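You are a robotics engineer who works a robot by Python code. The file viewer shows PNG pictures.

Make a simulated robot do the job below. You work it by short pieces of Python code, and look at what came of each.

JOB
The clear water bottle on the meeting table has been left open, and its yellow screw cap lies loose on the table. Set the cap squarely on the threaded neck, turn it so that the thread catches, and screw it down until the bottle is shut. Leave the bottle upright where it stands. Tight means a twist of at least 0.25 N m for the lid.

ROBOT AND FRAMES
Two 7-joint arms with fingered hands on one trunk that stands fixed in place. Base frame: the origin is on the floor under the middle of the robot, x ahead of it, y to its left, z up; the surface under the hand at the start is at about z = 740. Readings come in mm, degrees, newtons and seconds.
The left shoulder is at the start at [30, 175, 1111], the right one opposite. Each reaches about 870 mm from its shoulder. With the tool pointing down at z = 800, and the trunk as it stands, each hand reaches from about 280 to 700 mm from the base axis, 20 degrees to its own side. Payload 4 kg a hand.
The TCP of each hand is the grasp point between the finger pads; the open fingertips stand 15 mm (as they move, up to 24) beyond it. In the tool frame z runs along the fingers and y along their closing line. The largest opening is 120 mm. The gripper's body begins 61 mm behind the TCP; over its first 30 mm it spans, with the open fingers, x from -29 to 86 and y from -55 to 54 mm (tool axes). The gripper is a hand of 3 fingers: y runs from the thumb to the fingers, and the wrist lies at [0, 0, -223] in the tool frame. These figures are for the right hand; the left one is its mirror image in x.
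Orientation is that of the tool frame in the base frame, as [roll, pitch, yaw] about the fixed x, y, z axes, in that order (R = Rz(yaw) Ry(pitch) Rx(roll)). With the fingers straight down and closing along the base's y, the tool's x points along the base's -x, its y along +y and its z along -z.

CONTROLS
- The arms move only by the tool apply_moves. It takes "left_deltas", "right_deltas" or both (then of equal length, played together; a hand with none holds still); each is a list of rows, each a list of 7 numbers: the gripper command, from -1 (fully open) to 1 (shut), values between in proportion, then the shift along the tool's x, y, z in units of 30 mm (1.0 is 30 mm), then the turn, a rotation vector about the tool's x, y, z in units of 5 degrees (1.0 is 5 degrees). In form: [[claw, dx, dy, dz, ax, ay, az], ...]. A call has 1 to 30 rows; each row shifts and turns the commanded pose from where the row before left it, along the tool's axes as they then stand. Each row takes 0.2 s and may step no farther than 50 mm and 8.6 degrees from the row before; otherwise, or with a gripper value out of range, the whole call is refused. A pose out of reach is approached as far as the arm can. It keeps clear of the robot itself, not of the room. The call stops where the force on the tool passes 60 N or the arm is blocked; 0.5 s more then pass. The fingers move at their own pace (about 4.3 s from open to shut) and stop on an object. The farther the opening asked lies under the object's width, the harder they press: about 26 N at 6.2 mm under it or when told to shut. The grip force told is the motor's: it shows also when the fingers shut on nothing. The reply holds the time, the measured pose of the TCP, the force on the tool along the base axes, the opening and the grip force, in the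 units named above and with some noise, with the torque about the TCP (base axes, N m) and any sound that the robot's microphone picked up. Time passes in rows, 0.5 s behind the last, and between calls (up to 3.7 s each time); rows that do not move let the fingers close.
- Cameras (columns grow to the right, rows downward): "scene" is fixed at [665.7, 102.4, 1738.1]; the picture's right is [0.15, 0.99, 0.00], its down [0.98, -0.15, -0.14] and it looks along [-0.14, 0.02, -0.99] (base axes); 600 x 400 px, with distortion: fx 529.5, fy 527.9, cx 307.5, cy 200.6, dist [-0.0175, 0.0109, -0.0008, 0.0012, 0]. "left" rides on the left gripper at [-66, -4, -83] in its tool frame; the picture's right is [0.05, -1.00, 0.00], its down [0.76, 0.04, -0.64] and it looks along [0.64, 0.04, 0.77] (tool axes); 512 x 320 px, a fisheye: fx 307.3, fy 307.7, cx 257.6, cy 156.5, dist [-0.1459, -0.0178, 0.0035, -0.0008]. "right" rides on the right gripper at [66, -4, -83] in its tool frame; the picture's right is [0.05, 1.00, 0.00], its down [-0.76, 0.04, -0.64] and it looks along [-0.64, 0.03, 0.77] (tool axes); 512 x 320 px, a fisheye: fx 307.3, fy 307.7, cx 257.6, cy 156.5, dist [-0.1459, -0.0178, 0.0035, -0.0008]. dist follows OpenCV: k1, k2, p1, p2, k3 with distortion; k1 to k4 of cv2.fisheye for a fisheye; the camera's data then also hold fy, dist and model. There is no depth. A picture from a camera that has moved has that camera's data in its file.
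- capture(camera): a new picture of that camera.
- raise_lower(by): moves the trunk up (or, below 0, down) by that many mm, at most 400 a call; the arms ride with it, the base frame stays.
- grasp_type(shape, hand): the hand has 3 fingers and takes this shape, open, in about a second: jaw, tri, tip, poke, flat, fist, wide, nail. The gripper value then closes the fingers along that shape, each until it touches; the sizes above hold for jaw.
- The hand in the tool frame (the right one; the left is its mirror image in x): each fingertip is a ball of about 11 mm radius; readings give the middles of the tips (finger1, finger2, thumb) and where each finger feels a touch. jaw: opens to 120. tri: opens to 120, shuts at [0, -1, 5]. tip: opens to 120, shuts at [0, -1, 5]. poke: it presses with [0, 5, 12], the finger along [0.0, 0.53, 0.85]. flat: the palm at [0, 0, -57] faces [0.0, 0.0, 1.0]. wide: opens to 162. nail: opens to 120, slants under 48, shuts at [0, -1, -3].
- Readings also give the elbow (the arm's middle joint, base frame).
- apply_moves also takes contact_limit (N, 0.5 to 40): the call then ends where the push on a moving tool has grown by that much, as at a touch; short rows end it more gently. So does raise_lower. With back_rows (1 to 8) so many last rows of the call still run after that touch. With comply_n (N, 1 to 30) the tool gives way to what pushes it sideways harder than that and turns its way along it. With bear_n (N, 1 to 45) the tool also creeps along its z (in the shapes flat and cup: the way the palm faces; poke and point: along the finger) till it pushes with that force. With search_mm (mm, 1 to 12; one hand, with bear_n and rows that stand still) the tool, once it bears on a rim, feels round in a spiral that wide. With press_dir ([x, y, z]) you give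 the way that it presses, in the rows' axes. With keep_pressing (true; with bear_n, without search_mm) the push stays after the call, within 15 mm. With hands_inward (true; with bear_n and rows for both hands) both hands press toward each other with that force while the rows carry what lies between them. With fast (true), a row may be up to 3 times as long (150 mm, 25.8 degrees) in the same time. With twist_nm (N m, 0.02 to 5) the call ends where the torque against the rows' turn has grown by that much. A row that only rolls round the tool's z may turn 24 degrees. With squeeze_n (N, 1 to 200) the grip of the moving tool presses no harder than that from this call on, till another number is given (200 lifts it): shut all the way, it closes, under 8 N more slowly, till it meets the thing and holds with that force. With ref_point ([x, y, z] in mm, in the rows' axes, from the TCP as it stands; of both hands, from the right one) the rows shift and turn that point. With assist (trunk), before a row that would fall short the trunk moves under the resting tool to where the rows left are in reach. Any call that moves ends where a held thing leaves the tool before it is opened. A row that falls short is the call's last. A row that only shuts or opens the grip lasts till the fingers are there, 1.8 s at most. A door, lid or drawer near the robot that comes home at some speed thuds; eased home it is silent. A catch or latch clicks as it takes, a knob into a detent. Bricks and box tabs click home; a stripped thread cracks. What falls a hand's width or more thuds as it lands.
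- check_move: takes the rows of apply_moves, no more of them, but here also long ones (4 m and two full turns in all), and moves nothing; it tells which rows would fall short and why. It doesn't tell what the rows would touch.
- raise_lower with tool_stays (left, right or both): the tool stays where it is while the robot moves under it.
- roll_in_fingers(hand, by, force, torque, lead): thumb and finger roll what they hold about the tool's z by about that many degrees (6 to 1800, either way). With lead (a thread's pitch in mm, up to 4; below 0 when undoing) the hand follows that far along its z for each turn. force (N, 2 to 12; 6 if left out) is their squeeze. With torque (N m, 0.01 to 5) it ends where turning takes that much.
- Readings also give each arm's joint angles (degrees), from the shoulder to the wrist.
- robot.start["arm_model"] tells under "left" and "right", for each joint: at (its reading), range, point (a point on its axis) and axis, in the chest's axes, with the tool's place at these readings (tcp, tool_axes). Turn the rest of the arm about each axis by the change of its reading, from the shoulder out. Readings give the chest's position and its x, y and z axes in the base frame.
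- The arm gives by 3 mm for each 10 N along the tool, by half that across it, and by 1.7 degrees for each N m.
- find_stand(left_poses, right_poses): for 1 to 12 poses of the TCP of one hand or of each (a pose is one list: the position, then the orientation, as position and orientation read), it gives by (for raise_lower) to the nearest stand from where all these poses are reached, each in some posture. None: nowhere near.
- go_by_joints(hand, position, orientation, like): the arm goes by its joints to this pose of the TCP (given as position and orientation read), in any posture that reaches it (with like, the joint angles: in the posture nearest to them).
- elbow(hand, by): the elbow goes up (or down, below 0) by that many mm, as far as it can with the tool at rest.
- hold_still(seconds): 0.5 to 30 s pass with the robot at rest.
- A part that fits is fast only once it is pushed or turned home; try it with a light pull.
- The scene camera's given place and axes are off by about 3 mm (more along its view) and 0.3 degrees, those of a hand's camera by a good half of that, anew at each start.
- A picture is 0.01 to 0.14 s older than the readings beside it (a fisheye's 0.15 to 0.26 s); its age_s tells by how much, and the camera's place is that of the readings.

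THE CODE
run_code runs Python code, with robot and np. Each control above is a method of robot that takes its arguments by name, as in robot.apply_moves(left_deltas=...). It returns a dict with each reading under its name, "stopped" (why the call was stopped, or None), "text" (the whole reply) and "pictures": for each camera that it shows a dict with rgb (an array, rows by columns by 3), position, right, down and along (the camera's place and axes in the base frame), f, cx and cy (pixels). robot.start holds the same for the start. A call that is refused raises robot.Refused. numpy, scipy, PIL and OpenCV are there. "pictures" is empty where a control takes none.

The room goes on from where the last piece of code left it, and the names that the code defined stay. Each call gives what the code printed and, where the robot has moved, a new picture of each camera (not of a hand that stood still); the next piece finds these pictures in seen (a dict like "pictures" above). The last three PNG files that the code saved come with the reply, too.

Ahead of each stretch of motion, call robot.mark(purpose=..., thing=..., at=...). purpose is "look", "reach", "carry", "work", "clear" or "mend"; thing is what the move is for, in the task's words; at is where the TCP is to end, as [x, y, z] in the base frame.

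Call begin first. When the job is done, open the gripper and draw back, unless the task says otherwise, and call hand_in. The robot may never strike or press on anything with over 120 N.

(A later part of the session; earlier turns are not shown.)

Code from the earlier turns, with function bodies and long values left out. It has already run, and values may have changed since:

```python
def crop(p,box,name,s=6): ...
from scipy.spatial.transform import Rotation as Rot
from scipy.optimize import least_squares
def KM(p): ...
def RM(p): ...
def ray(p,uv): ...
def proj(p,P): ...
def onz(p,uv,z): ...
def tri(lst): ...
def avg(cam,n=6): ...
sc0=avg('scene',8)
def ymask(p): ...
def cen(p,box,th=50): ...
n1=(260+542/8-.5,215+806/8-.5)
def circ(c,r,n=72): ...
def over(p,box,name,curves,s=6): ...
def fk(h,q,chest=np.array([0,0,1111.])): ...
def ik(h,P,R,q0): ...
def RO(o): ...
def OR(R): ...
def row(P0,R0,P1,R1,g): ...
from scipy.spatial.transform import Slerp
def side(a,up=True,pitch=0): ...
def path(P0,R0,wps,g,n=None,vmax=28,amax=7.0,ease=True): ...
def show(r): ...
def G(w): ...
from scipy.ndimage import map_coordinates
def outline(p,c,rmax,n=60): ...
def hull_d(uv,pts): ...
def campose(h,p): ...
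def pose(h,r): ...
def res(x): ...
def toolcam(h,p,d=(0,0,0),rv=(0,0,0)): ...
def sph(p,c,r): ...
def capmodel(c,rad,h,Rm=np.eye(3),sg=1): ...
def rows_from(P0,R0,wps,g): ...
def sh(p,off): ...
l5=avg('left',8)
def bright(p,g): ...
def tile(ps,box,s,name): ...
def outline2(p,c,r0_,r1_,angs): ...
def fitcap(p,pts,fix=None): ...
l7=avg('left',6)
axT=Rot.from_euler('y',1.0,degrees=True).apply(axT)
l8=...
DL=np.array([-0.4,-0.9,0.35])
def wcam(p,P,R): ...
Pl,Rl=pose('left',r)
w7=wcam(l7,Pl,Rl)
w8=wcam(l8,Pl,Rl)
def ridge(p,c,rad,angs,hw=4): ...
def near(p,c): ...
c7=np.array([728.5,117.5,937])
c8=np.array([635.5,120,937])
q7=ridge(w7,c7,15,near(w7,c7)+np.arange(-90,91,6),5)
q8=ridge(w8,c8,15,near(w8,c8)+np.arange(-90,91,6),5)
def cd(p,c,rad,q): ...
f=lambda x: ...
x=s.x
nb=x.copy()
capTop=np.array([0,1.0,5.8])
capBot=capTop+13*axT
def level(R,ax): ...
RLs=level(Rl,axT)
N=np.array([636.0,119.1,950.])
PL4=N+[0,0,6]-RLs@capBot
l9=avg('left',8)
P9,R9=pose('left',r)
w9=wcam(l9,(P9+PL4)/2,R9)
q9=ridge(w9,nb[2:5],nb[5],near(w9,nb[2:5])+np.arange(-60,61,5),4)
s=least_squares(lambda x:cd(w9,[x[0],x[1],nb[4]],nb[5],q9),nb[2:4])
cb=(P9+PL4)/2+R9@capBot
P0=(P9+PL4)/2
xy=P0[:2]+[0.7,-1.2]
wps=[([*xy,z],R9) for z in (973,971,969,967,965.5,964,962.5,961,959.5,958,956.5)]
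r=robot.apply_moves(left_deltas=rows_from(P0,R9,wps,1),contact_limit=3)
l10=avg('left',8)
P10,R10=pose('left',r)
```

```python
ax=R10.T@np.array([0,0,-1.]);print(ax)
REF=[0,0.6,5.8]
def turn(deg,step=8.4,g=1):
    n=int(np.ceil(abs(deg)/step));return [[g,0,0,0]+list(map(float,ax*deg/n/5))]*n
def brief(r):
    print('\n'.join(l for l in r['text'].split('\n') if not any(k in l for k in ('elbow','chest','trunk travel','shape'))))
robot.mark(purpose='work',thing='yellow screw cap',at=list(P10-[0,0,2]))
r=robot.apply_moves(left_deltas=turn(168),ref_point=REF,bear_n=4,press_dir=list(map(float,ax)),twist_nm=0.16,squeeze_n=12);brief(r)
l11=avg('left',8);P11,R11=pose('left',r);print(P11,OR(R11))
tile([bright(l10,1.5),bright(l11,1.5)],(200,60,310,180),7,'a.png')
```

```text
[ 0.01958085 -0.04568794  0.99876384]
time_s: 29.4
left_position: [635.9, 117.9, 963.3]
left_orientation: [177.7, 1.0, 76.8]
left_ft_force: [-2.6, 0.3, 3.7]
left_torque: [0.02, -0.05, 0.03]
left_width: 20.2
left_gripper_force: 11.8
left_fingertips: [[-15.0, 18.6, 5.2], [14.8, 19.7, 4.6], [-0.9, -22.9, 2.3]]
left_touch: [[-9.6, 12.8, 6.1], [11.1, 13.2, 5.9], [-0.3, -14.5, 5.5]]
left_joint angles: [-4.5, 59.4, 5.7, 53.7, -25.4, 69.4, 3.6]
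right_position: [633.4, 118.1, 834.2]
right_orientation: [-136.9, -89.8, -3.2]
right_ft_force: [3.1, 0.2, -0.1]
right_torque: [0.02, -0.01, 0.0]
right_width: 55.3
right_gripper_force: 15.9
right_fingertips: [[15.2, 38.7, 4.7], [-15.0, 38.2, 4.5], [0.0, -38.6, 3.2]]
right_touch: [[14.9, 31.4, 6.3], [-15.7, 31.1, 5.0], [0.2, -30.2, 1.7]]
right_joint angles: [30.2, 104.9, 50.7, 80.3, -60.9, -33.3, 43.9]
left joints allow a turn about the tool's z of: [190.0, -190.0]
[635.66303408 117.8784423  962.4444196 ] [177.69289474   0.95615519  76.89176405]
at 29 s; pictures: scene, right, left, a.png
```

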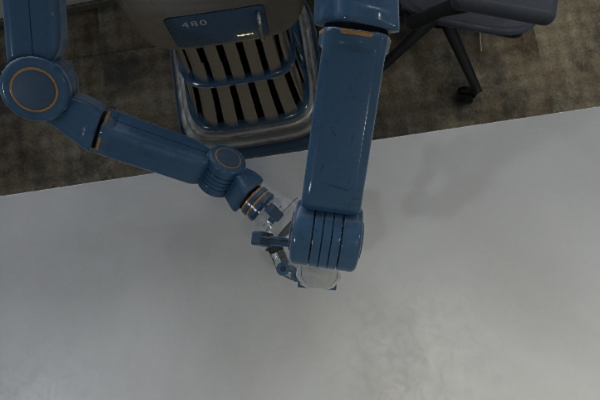

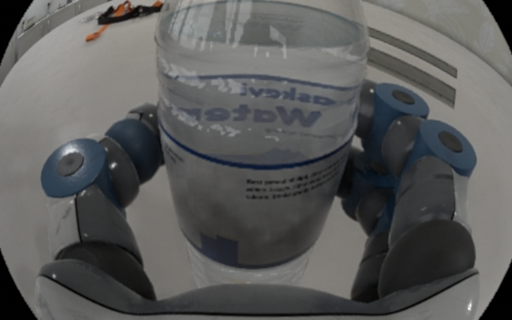

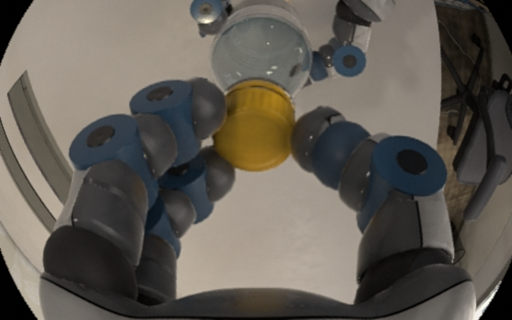

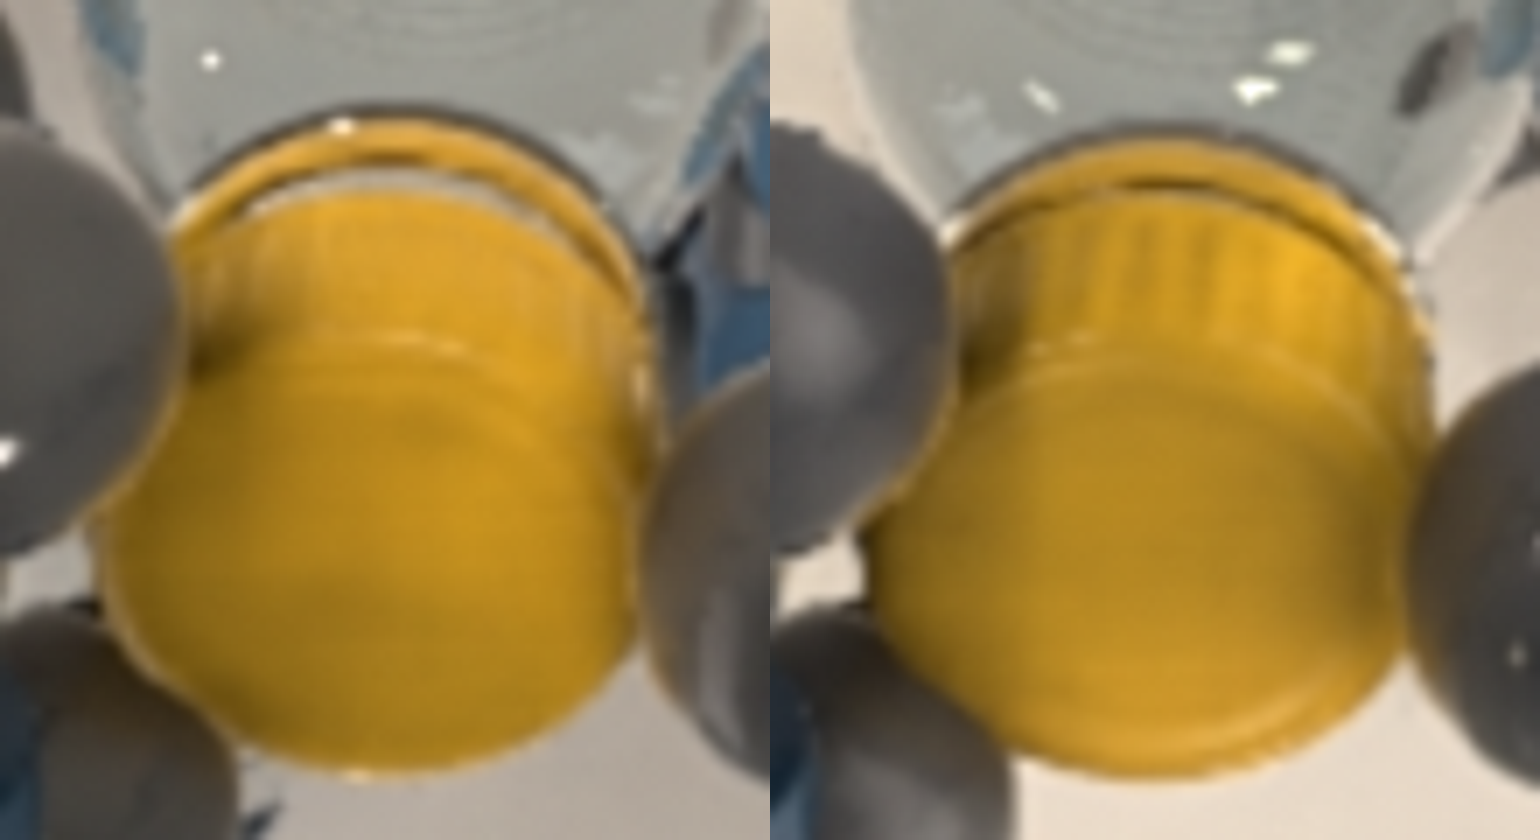

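```python
rows=[list(x) for x in turn(176)]
rows[0][1:4]=list(map(float,R11.T@np.array([-0.7,0,0])/30))
robot.mark(purpose='work',thing='yellow screw cap',at=list(P11-[0,0,1.5]))
r=robot.apply_moves(left_deltas=rows,ref_point=REF,bear_n=4,press_dir=list(map(float,ax)),twist_nm=0.16);brief(r)
l12=avg('left',8);P12,R12=pose('left',r);print(P12,OR(R12))
tile([bright(l11,1.5),bright(l12,1.5)],(200,60,310,180),7,'a.png')
```

```text
time_s: 32.5
left_position: [636.1, 120.4, 962.3]
left_orientation: [177.3, 1.4, -21.6]
left_ft_force: [0.7, 0.2, 2.1]
left_torque: [0.01, 0.0, 0.12]
left_width: 20.1
left_gripper_force: 11.9
left_fingertips: [[-14.9, 20.0, 5.1], [17.1, 19.4, 4.8], [-0.9, -22.9, 2.3]]
left_touch: [[-8.8, 13.9, 5.8], [10.4, 12.9, 5.5], [-1.5, -13.7, 4.5]]
left_joint angles: [1.0, 65.2, 20.8, 44.0, -36.9, 80.4, -93.2]
right_position: [633.5, 118.1, 834.3]
right_orientation: [-150.3, -89.9, 9.7]
right_ft_force: [-1.0, -0.3, -1.6]
right_torque: [-0.02, 0.0, -0.14]
right_width: 55.2
right_gripper_force: 15.4
right_fingertips: [[14.8, 37.2, 5.0], [-14.9, 37.5, 5.4], [0.0, -38.6, 3.2]]
right_touch: [[14.8, 29.9, 6.0], [-15.2, 29.6, 5.7], [0.3, -29.8, 2.0]]
right_joint angles: [30.2, 104.9, 50.7, 80.6, -59.8, -33.8, 42.9]
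left joints allow a turn about the tool's z of: [80.0, -280.0]
stopped in row 13 (left hand): the torque grew by the amount asked; the commanded pose is now the measured one
[636.37389996 119.92078028 961.75665104] [177.27805265   1.34878354 -21.62469059]
at 33 s; pictures: scene, right, left, a.png
```

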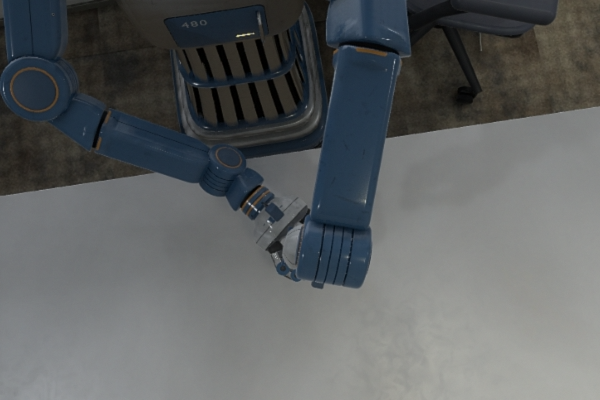

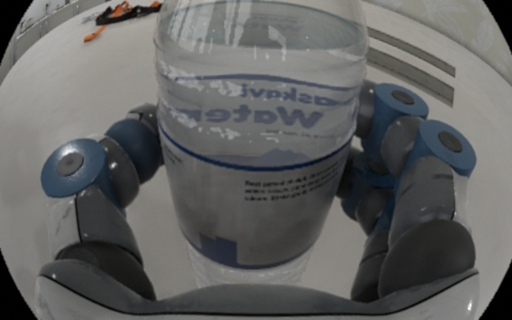

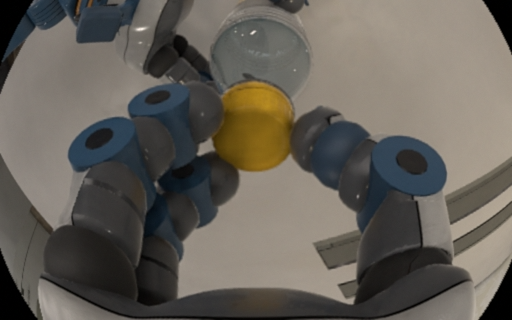

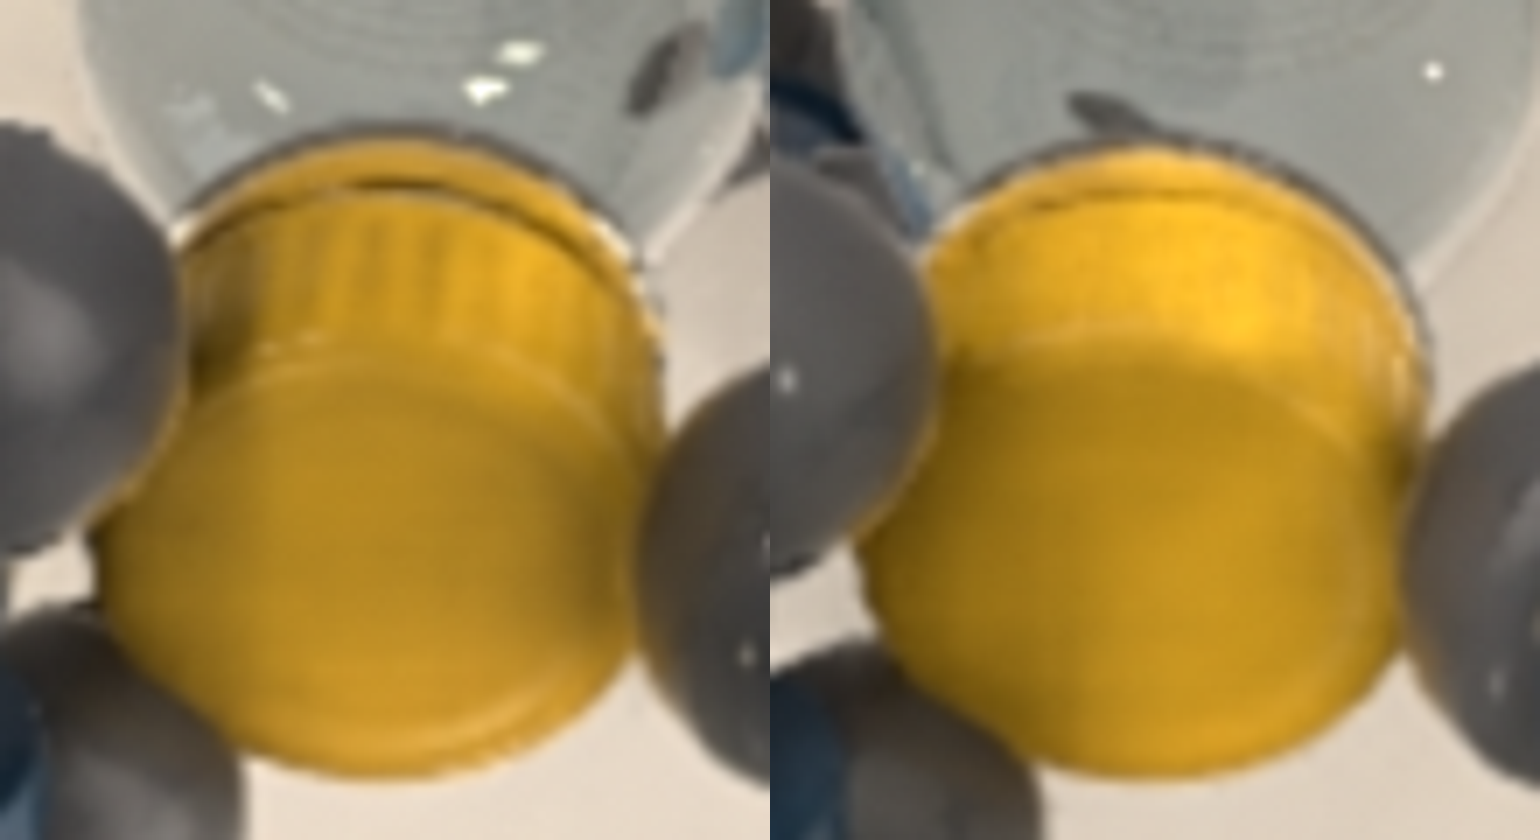

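```python
r12=avg('right',4)
robot.mark(purpose='work',thing='yellow screw cap',at=list(P12))
r=robot.apply_moves(left_deltas=[[1,0,0,0,0,0,0]]*2+turn(40,2.0),ref_point=REF,bear_n=4,press_dir=list(map(float,ax)),twist_nm=0.30,squeeze_n=24);brief(r)
l13=avg('left',8);r13=avg('right',4);P13,R13=pose('left',r);print(P13,OR(R13))
tile([bright(l12,1.5),bright(l13,1.5)],(200,60,310,180),7,'a.png');tile([r12,r13],(100,0,420,300),2,'b.png')
```

```text
time_s: 38.2
left_position: [637.3, 120.4, 962.6]
left_orientation: [177.1, 1.2, -41.9]
left_ft_force: [1.0, 0.1, 1.4]
left_torque: [-0.04, -0.02, 0.4]
left_width: 20.9
left_gripper_force: 24.1
left_fingertips: [[-14.9, 20.0, 5.1], [16.3, 18.6, 4.1], [-0.2, -21.4, 1.8]]
left_touch: [[-10.9, 14.2, 7.1], [11.4, 12.8, 6.2], [0.1, -14.3, 5.7]]
left_joint angles: [0.9, 66.8, 22.8, 41.4, -39.3, 82.8, -113.4]
right_position: [634.7, 116.3, 833.5]
right_orientation: [-176.1, -89.8, 34.6]
right_ft_force: [-1.6, -0.4, -1.4]
right_torque: [-0.04, -0.04, -0.34]
right_width: 55.2
right_gripper_force: 15.7
right_fingertips: [[14.6, 37.4, 4.3], [-14.7, 37.6, 3.8], [-0.1, -40.3, 3.3]]
right_touch: [[15.0, 29.9, 5.3], [-15.2, 29.9, 6.1], [0.0, -31.4, 1.8]]
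right_joint angles: [30.0, 105.1, 50.7, 80.8, -58.0, -34.9, 41.1]
left joints allow a turn about the tool's z of: [60.0, -300.0]
stopped in row 14 (left hand): the torque grew by the amount asked; the commanded pose is now the measured one
[637.54985788 120.34547208 962.43012846] [177.15550538   1.18601932 -41.89420854]
at 38 s; pictures: scene, right, left, a.png, b.png
```

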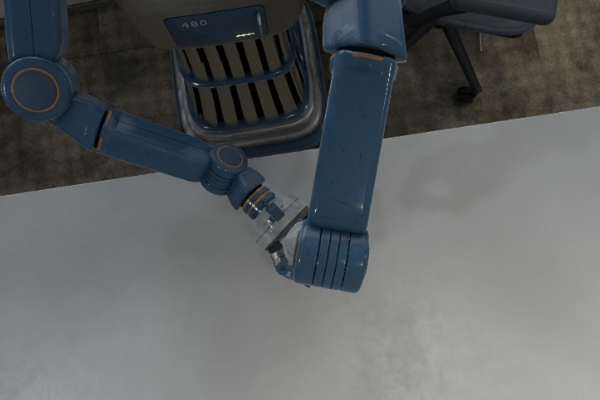

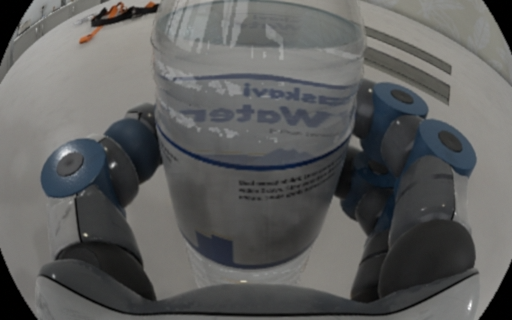

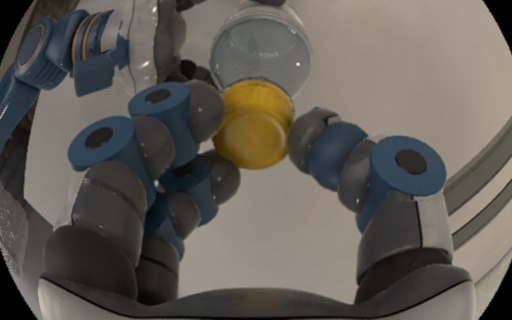

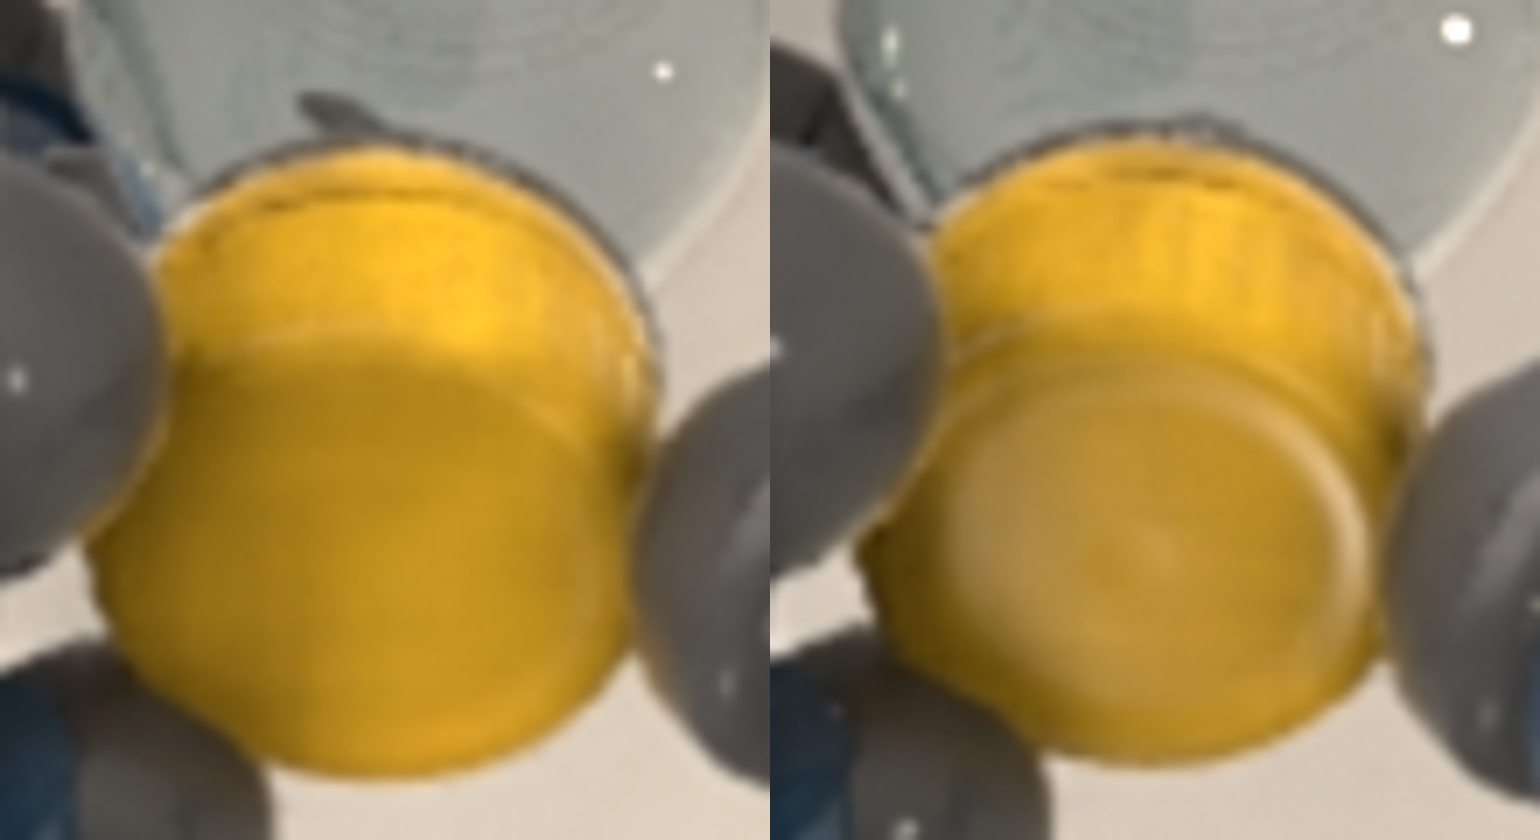

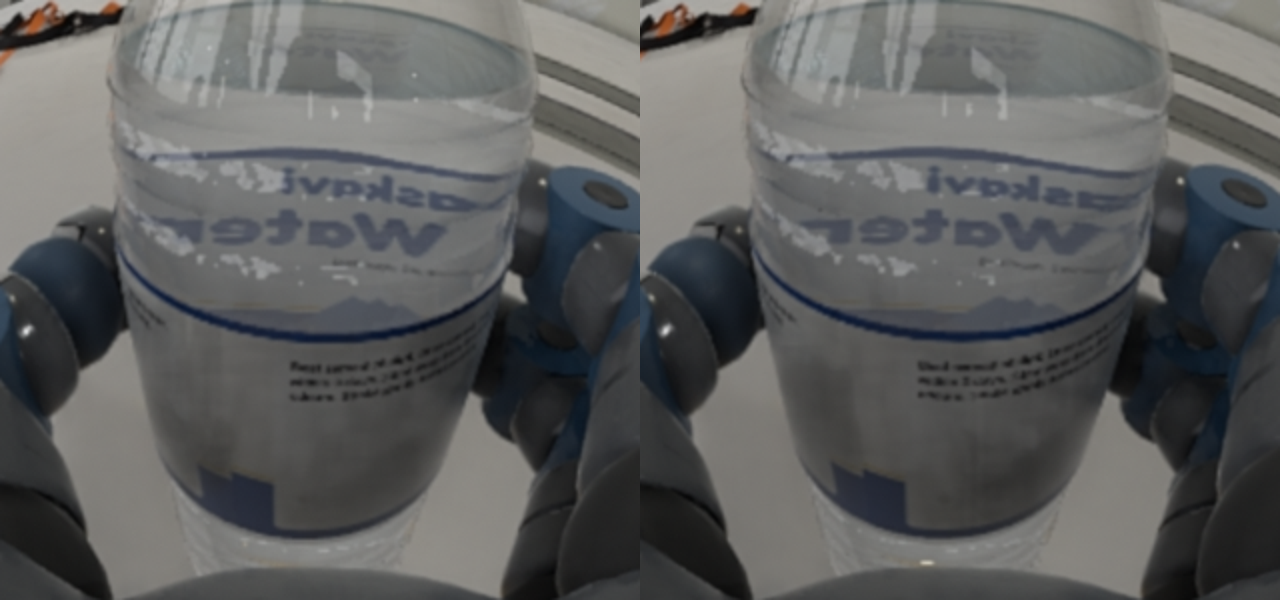

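```python
PL5=np.array([515,232,1035.])
L=[[G(42),0,0,0,0,0,0]]+path(P13,R13,[(P13+[-4,4,38],R13),(PL5,RO([180,0,-42]))],G(70),n=11)
c=robot.check_move(left_deltas=L);print(c['text'])
robot.mark(purpose='clear',thing='yellow screw cap',at=list(PL5))
r=robot.apply_moves(left_deltas=L);brief(r)
l14=avg('left',8);sc14=avg('scene',6)
u=proj(l14,[637,119,950])[0].astype(int);print(u)
crop(bright(l14,1.3),(u[0]-45,u[1]-50,u[0]+45,u[1]+30),'a.png',12)
```

```text
every row is in reach
left fingertips at the last pose, as now bent (base frame): [[491.0, 229.0, 1031.0], [515.0, 210.0, 1032.0], [531.0, 250.0, 1034.0]]
time_s: 41.8
left_position: [516.7, 235.0, 1035.8]
left_orientation: [179.7, 0.4, -42.5]
left_ft_force: [0.1, 0.0, -0.1]
left_torque: [0.02, 0.02, -0.02]
left_width: 68.8
left_gripper_force: 0.1
left_fingertips: [[-15.0, 44.8, 4.7], [14.5, 44.8, 3.5], [-0.1, -46.5, 2.9]]
left_joint angles: [17.4, 32.1, 24.4, 87.7, -35.5, 68.8, -113.7]
right_position: [634.8, 116.7, 833.6]
right_orientation: [-163.7, -89.9, 22.8]
right_ft_force: [0.4, 0.2, -3.0]
right_torque: [0.02, 0.02, -0.01]
right_width: 55.8
right_gripper_force: 16.1
right_fingertips: [[14.6, 37.4, 4.3], [-14.7, 37.6, 3.8], [-0.2, -39.0, 2.8]]
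right_touch: [[15.4, 29.5, 4.8], [-15.7, 29.9, 4.3], [-0.5, -29.9, 2.1]]
right_joint angles: [30.1, 105.0, 50.7, 80.6, -59.1, -34.2, 42.2]
left joints allow a turn about the tool's z of: [70.0, -350.0]
[263 233]
at 42 s; pictures: scene, right, left, a.png
```

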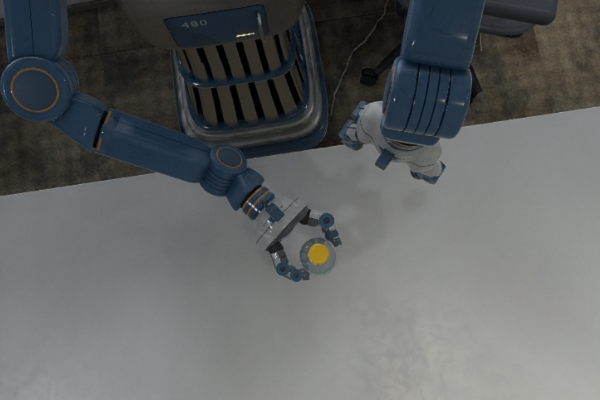

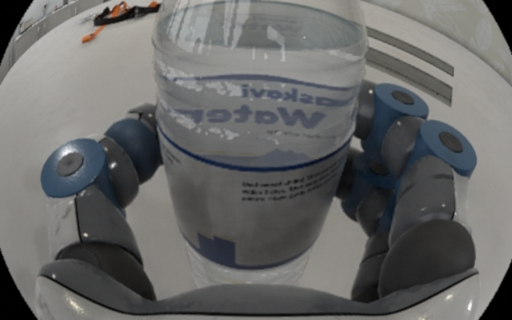

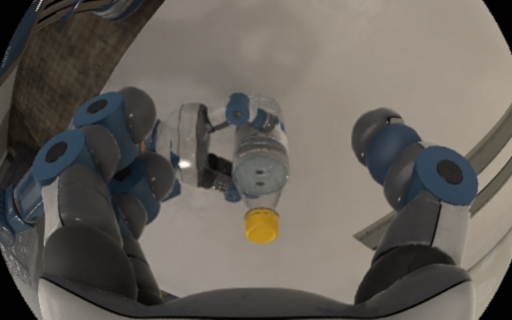

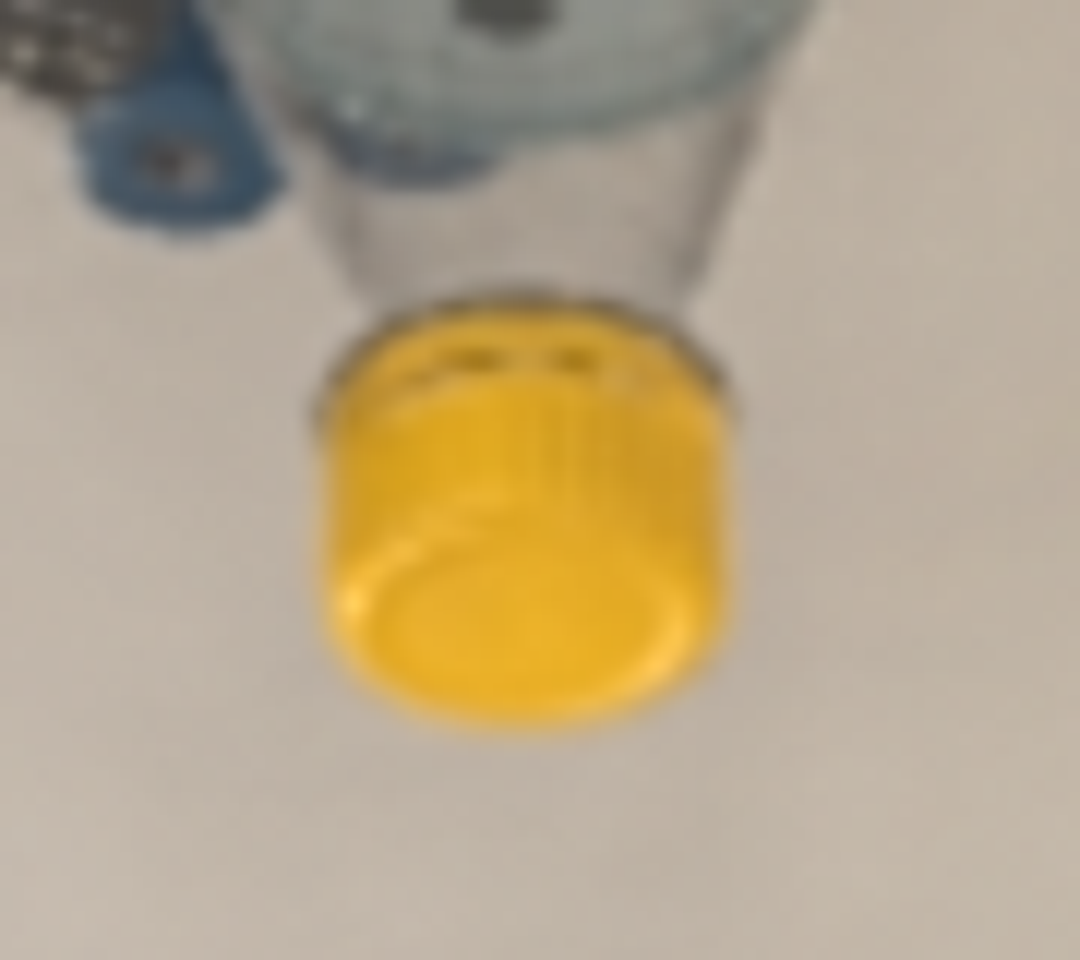

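```python
P14,R14=pose('left',r);w14=wcam(l14,P14,R14)
o=outline2(l14,(261.5,226),13,22,np.r_[np.arange(-10,191,5)])
f=lambda x:np.r_[hull_d(proj(w14,capmodel(x[:3],x[3],13,sg=-1)),o)/.2,(x[3]-15.4)/.15,(x[:2]-[636.5,119])/1.5]
s=least_squares(f,[637,119,956,15.4]);print(s.x.round(2),np.std(s.fun));cT=s.x[:3]
def profile(p,c,rad,zs,span=25):
    a=np.asarray(p['rgb'],float);out=[]
    t=np.radians(near(p,np.r_[c[:2],0])+np.linspace(-span,span,21))
    for z in zs:
        q=proj(p,np.c_[c[0]+rad*np.cos(t),c[1]+rad*np.sin(t),np.full(21,z)])
        out.append([map_coordinates(a[...,k],[q[:,1],q[:,0]],order=3).mean() for k in range(3)])
    return np.array(out)
zs=np.arange(930,958,.5)
pa=profile(w14,cT,15.4,zs);pb=profile(w8,nb[2:4],15.4,zs)
for z,a_,b_ in zip(zs,pa,pb): print(z,a_.round(),b_.round())
over(bright(w14,1.3),(233,198,293,253),'a.png',[(circ(cT,14.2),'red'),(circ(cT-[0,0,13],15.4),'blue')],16)
over(bright(w8,1.3),(250,10,330,90),'b.png',[(circ([*nb[2:4],z],12.5),c) for z,c in ((950,'blue'),(953,'red'))],12)
```

```text
[635.71 119.12 952.24  15.49] 0.5676528446400482
930.0 [118. 109.  99.] [104.  99.  89.]
930.5 [112. 102.  89.] [104.  99.  88.]
931.0 [105.  94.  77.] [106.  99.  86.]
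931.5 [102.  88.  66.] [109. 101.  86.]
932.0 [104.  87.  58.] [113. 104.  87.]
932.5 [111.  91.  53.] [119. 108.  89.]
933.0 [122.  98.  50.] [126. 114.  91.]
933.5 [134. 106.  49.] [134. 119.  93.]
934.0 [144. 113.  47.] [141. 124.  95.]
934.5 [151. 118.  45.] [148. 129.  95.]
935.0 [155. 120.  42.] [154. 133.  95.]
935.5 [155. 119.  40.] [159. 136.  93.]
936.0 [151. 116.  37.] [163. 137.  91.]
936.5 [146. 111.  35.] [165. 138.  87.]
937.0 [142. 108.  34.] [167. 138.  83.]
937.5 [140. 106.  34.] [169. 137.  79.]
938.0 [141. 107.  36.] [169. 137.  75.]
938.5 [146. 111.  39.] [169. 136.  71.]
939.0 [153. 117.  42.] [169. 135.  69.]
939.5 [159. 122.  43.] [169. 134.  67.]
940.0 [163. 125.  41.] [169. 134.  66.]
940.5 [165. 126.  38.] [167. 133.  66.]
941.0 [167. 127.  35.] [166. 132.  67.]
941.5 [167. 127.  32.] [163. 131.  68.]
942.0 [167. 126.  29.] [160. 129.  70.]
942.5 [167. 126.  27.] [157. 127.  72.]
943.0 [167. 125.  26.] [153. 125.  75.]
943.5 [167. 125.  26.] [149. 123.  77.]
944.0 [167. 126.  26.] [145. 122.  80.]
944.5 [167. 126.  26.] [141. 120.  84.]
945.0 [167. 126.  26.] [138. 120.  88.]
945.5 [168. 126.  26.] [136. 120.  92.]
946.0 [168. 126.  26.] [135. 120.  96.]
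946.5 [168. 127.  26.] [135. 121. 100.]
947.0 [168. 127.  26.] [135. 123. 104.]
947.5 [168. 127.  26.] [135. 124. 107.]
948.0 [169. 127.  27.] [135. 125. 110.]
948.5 [169. 128.  27.] [135. 125. 111.]
949.0 [170. 128.  28.] [135. 125. 112.]
949.5 [171. 129.  29.] [134. 125. 111.]
950.0 [172. 130.  30.] [134. 124. 110.]
950.5 [173. 131.  31.] [133. 123. 109.]
951.0 [174. 132.  32.] [132. 122. 107.]
951.5 [174. 132.  33.] [131. 121. 106.]
952.0 [174. 131.  33.] [130. 120. 104.]
952.5 [173. 131.  32.] [129. 118. 101.]
953.0 [173. 130.  32.] [127. 116.  99.]
953.5 [173. 130.  32.] [125. 113.  96.]
954.0 [174. 131.  32.] [121. 109.  92.]
954.5 [174. 131.  31.] [116. 104.  87.]
955.0 [174. 130.  31.] [110.  99.  83.]
955.5 [173. 130.  30.] [104.  94.  78.]
956.0 [173. 130.  30.] [99. 89. 74.]
956.5 [174. 130.  29.] [94. 85. 71.]
957.0 [174. 131.  30.] [91. 82. 70.]
957.5 [175. 132.  31.] [89. 81. 69.]
at 42 s; pictures: a.png, b.png
```

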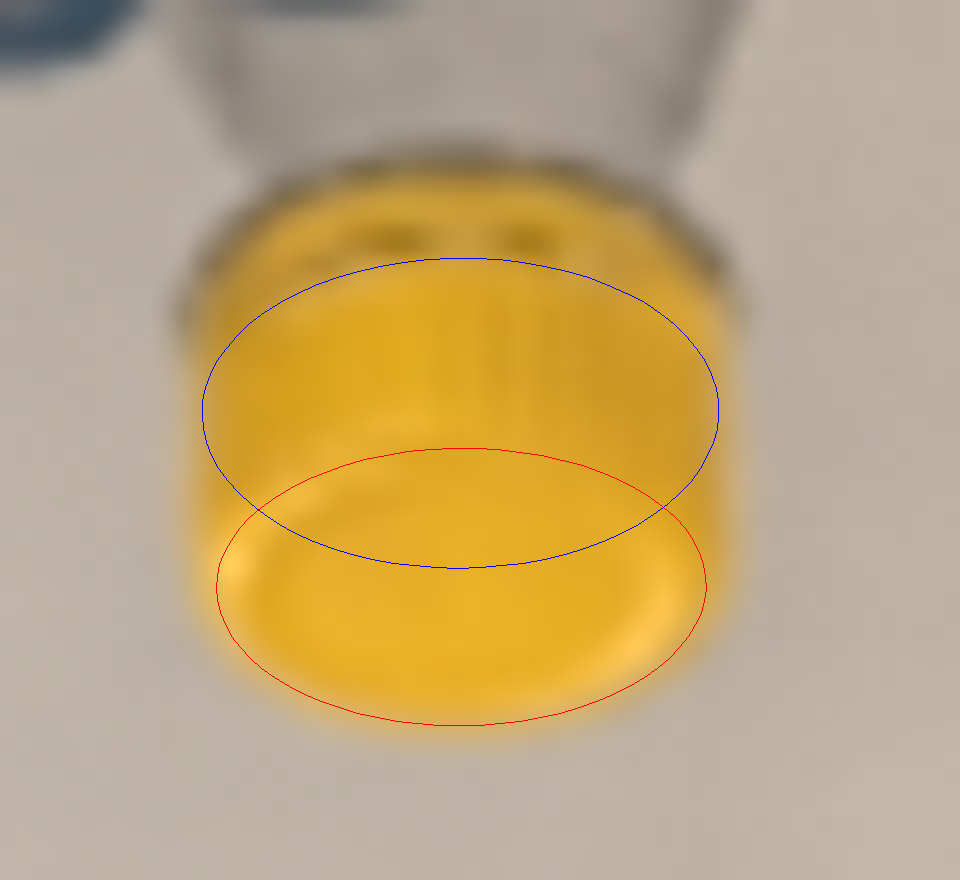

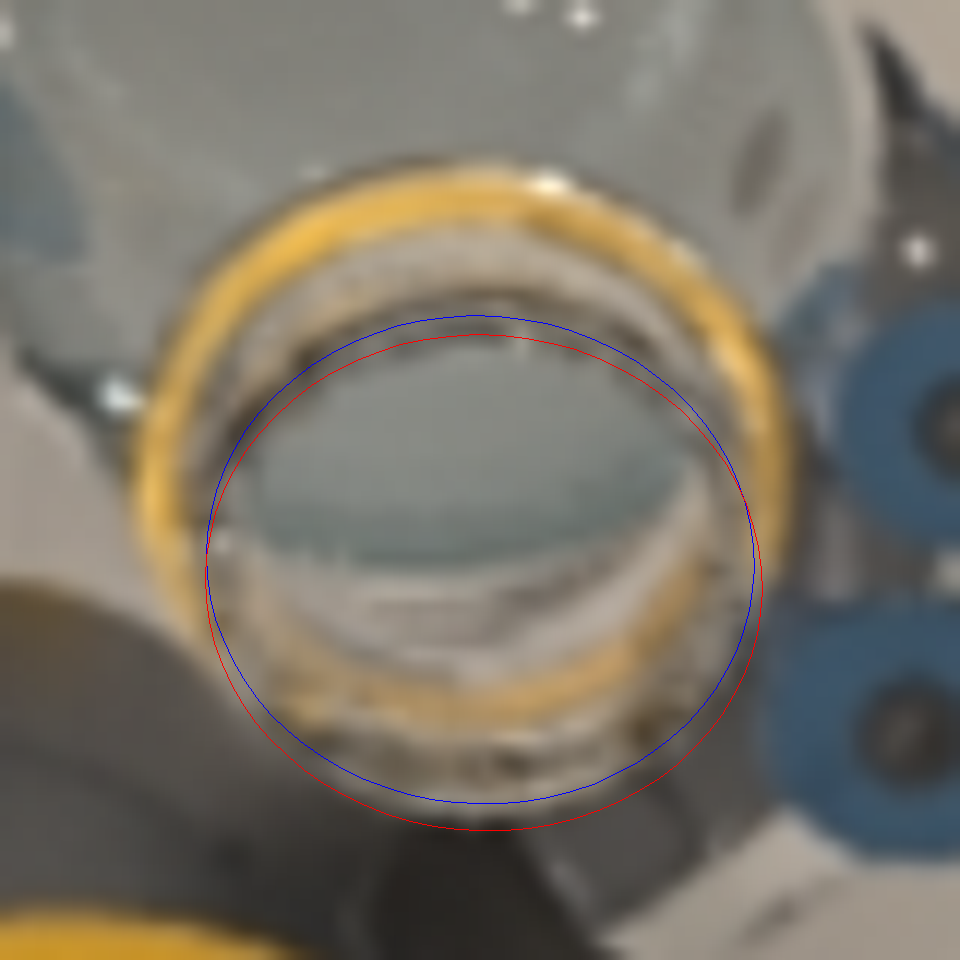

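```python
cnow=onz(sc14,cen(sc14,(300,238,338,272))[0],948)[0];corg=onz(sc0,n1,940)[0];print(cnow,corg,corg-cnow)
Pn,Rn=pose('right',r);d=np.r_[(corg-cnow)[:2],0]
fr=[0,.02,.09,.21,.35,.5,.65,.79,.91,.98,1,1,1];hz=[2.5,5.5,7,7,7,7,7,7,6.5,5,2.8,0.6,-0.9]
sl=Slerp([0,1],Rot.from_matrix(np.array([Rn,side(40.5,True)])))
Rr=rows_from(Pn,Rn,[(Pn+d*f+[0,0,h],sl(f).as_matrix()) for f,h in zip(fr,hz)],1)
c=robot.check_move(right_deltas=Rr);print(c['text'])
if 'every row' in c['text'] and np.linalg.norm(d-[92,-1,0])<6:
    robot.mark(purpose='carry',thing='water bottle',at=list(Pn+d))
    r=robot.apply_moves(right_deltas=Rr+[[1,0,0,0,0,0,0]]*2);brief(r)
```

```text
[638.99468399 122.59630472 948.        ] [730.72666293 121.80008461 940.        ] [91.73197893 -0.79622011 -8.        ]
every row is in reach
right fingertips at the last pose, as now bent (base frame): [[754.0, 90.0, 848.0], [754.0, 90.0, 818.0], [704.0, 148.0, 833.0]]
time_s: 44.9
left_position: [516.3, 232.9, 1036.0]
left_orientation: [179.7, 0.5, -42.5]
left_ft_force: [0.2, 0.9, 0.0]
left_mean force: [0.0, 0.09, 0.08]
left_torque: [0.02, 0.0, -0.02]
left_width: 68.8
left_gripper_force: 0.1
left_fingertips: [[-15.0, 44.8, 4.7], [14.5, 44.8, 3.5], [-0.1, -46.5, 2.9]]
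left_joint angles: [17.3, 32.3, 24.4, 87.5, -35.5, 68.9, -113.7]
right_position: [725.8, 115.8, 833.6]
right_orientation: [-141.3, -89.7, 1.9]
right_ft_force: [-0.4, -0.8, -2.3]
right_mean force: [-0.22, 0.3, -3.16]
right_torque: [0.02, 0.01, -0.01]
right_width: 55.8
right_gripper_force: 15.8
right_fingertips: [[14.6, 37.4, 4.3], [-14.7, 37.6, 3.8], [-0.2, -39.0, 2.8]]
right_touch: [[14.3, 30.4, 4.7], [-14.4, 30.4, 4.6], [0.4, -29.5, 1.3]]
right_joint angles: [16.1, 106.5, 50.0, 48.7, -86.8, -27.9, 83.5]
right joints allow a turn about the tool's z of: [90.0, -260.0]
at 45 s; pictures: scene, right
```

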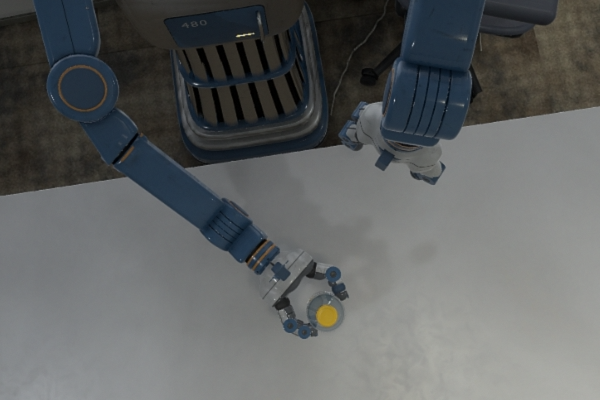

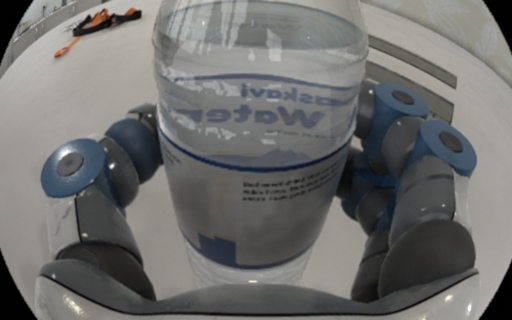

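```python
r=robot.apply_moves(right_deltas=[[1,-1.1/30,0,0,0,0,0]]+[[1,0,0,0,0,0,0]]*2);print(r['right_position'],r['right_mean force'])
if r['right_mean force'][2]>-2.2:
    Pn,Rn=pose('right',r)
    PRe=Pn-150*Rn[:,2]+[0,0,40]
    Rr=[[G(88),0,0,0,0,0,0]]+path(Pn,Rn,[(Pn-65*Rn[:,2]+[0,0,6],Rn),(PRe,Rn)],-1,n=10)
    c=robot.check_move(right_deltas=Rr);print(c['text'])
    robot.mark(purpose='clear',thing='water bottle',at=list(PRe))
    r=robot.apply_moves(right_deltas=Rr,left_deltas=[[-1,0,0,0,0,0,0]]*len(Rr));brief(r)
    sc15=avg('scene',6);l15=avg('left',6)
    print(onz(sc15,cen(sc15,(308,297,348,335))[0],950)[0],corg)
    tile([sc0,sc15],(280,265,375,360),7,'a.png')
    u=proj(l15,[729,118,900])[0].astype(int);crop(bright(l15,1.3),(u[0]-70,u[1]-100,u[0]+70,u[1]+65),'b.png',6)
```

```text
[726.0, 116.3, 833.1] [0.46, 0.0, -0.64]
every row is in reach
right fingertips at the last pose, as now bent (base frame): [[640.0, -8.0, 888.0], [640.0, -8.0, 857.0], [589.0, 50.0, 872.0]]
time_s: 49.6
left_position: [515.9, 232.8, 1036.2]
left_orientation: [179.7, 0.4, -42.5]
left_ft_force: [0.2, -0.4, 0.0]
left_torque: [0.01, -0.02, 0.0]
left_width: 118.0
left_gripper_force: 0.0
left_fingertips: [[-15.2, 69.6, 4.6], [14.2, 71.1, 4.6], [1.0, -71.9, 3.2]]
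left_joint angles: [17.3, 32.3, 24.4, 87.5, -35.6, 68.9, -113.7]
right_position: [611.6, 18.5, 872.0]
right_orientation: [-152.3, -89.6, 12.7]
right_ft_force: [-0.4, -0.6, 0.4]
right_torque: [0.01, 0.01, 0.0]
right_width: 118.5
right_gripper_force: 0.2
right_fingertips: [[14.7, 69.5, 4.9], [-15.0, 70.1, 4.8], [0.3, -71.7, 3.8]]
right_joint angles: [44.1, 93.0, 49.4, 96.5, -63.3, -31.1, 46.9]
left joints allow a turn about the tool's z of: [70.0, -350.0]
right joints allow a turn about the tool's z of: [200.0, -320.0]
[730.82653732 121.35550568 950.        ] [730.72666293 121.80008461 940.        ]
at 50 s; pictures: scene, right, left, a.png, b.png
```

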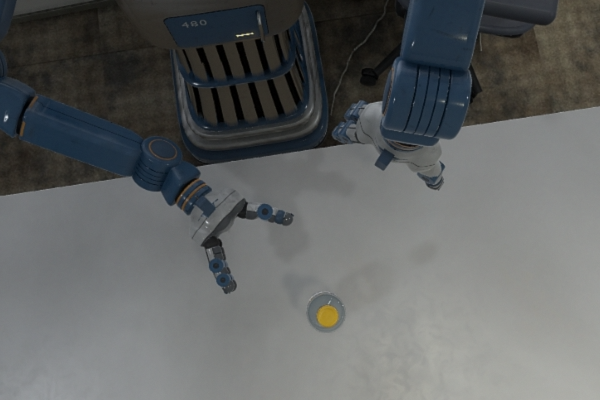

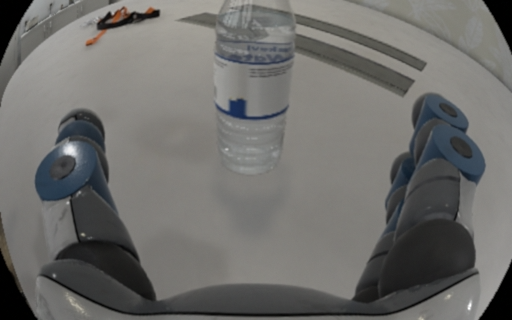

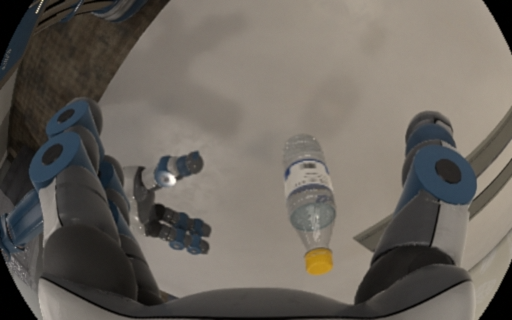

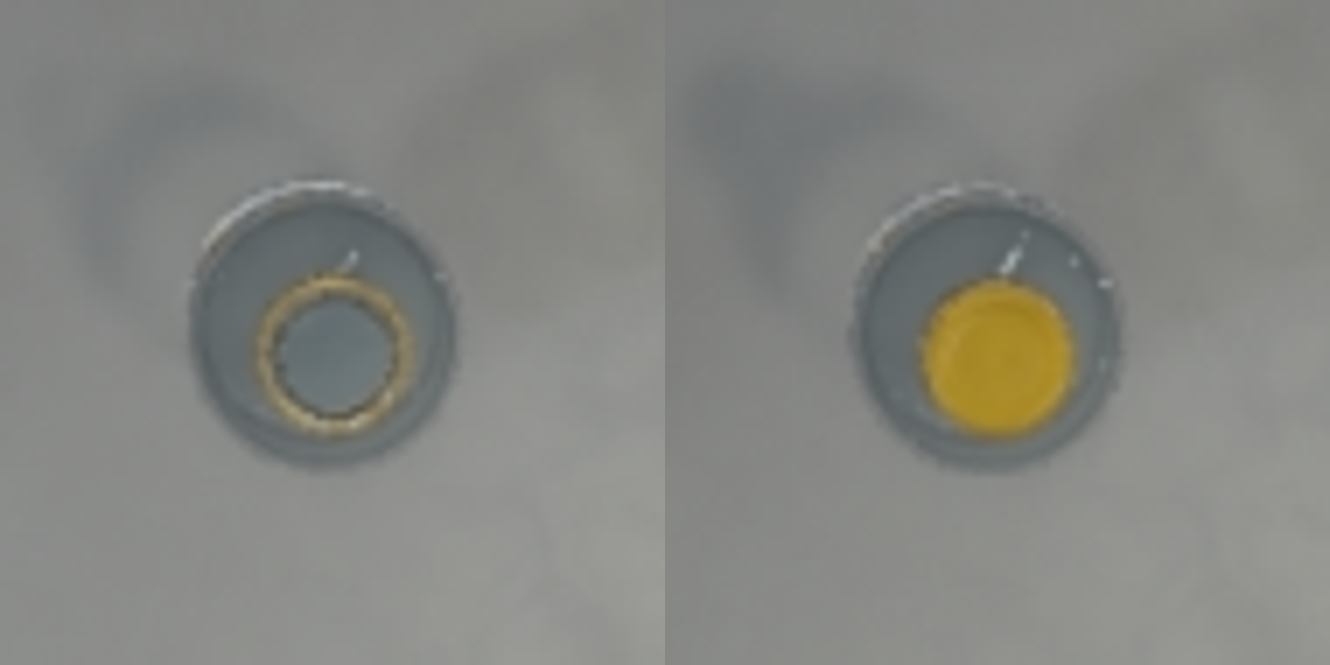

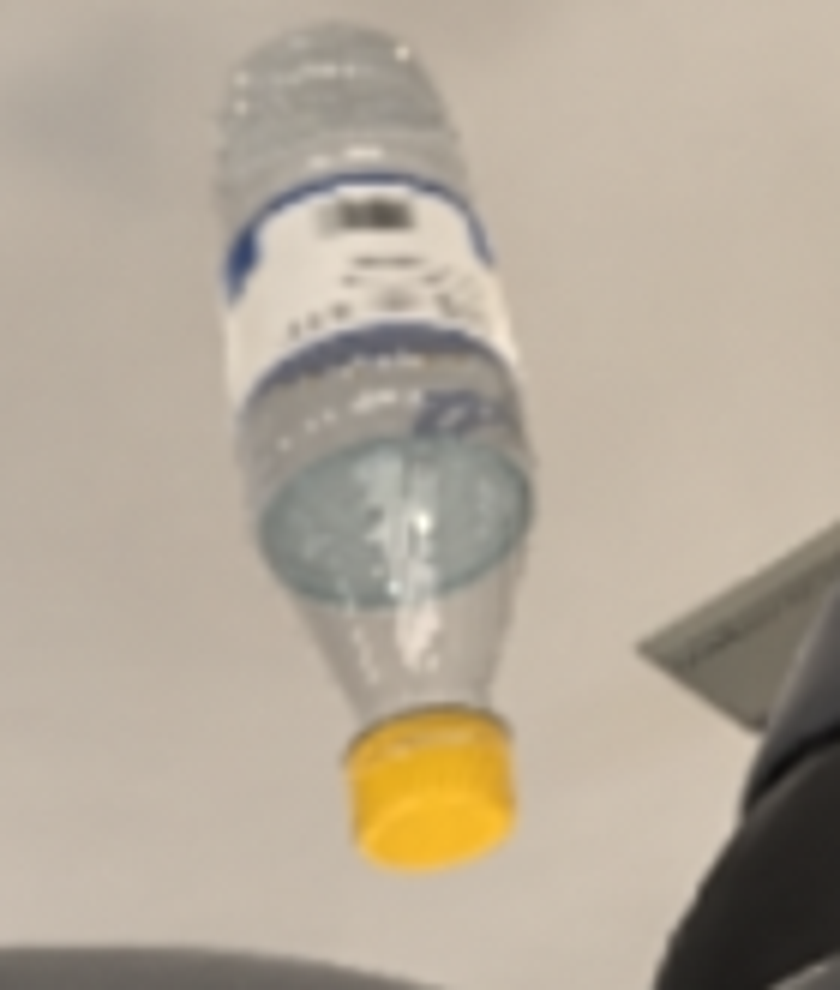

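Request:
hand_in()

```text
Handed in.
```

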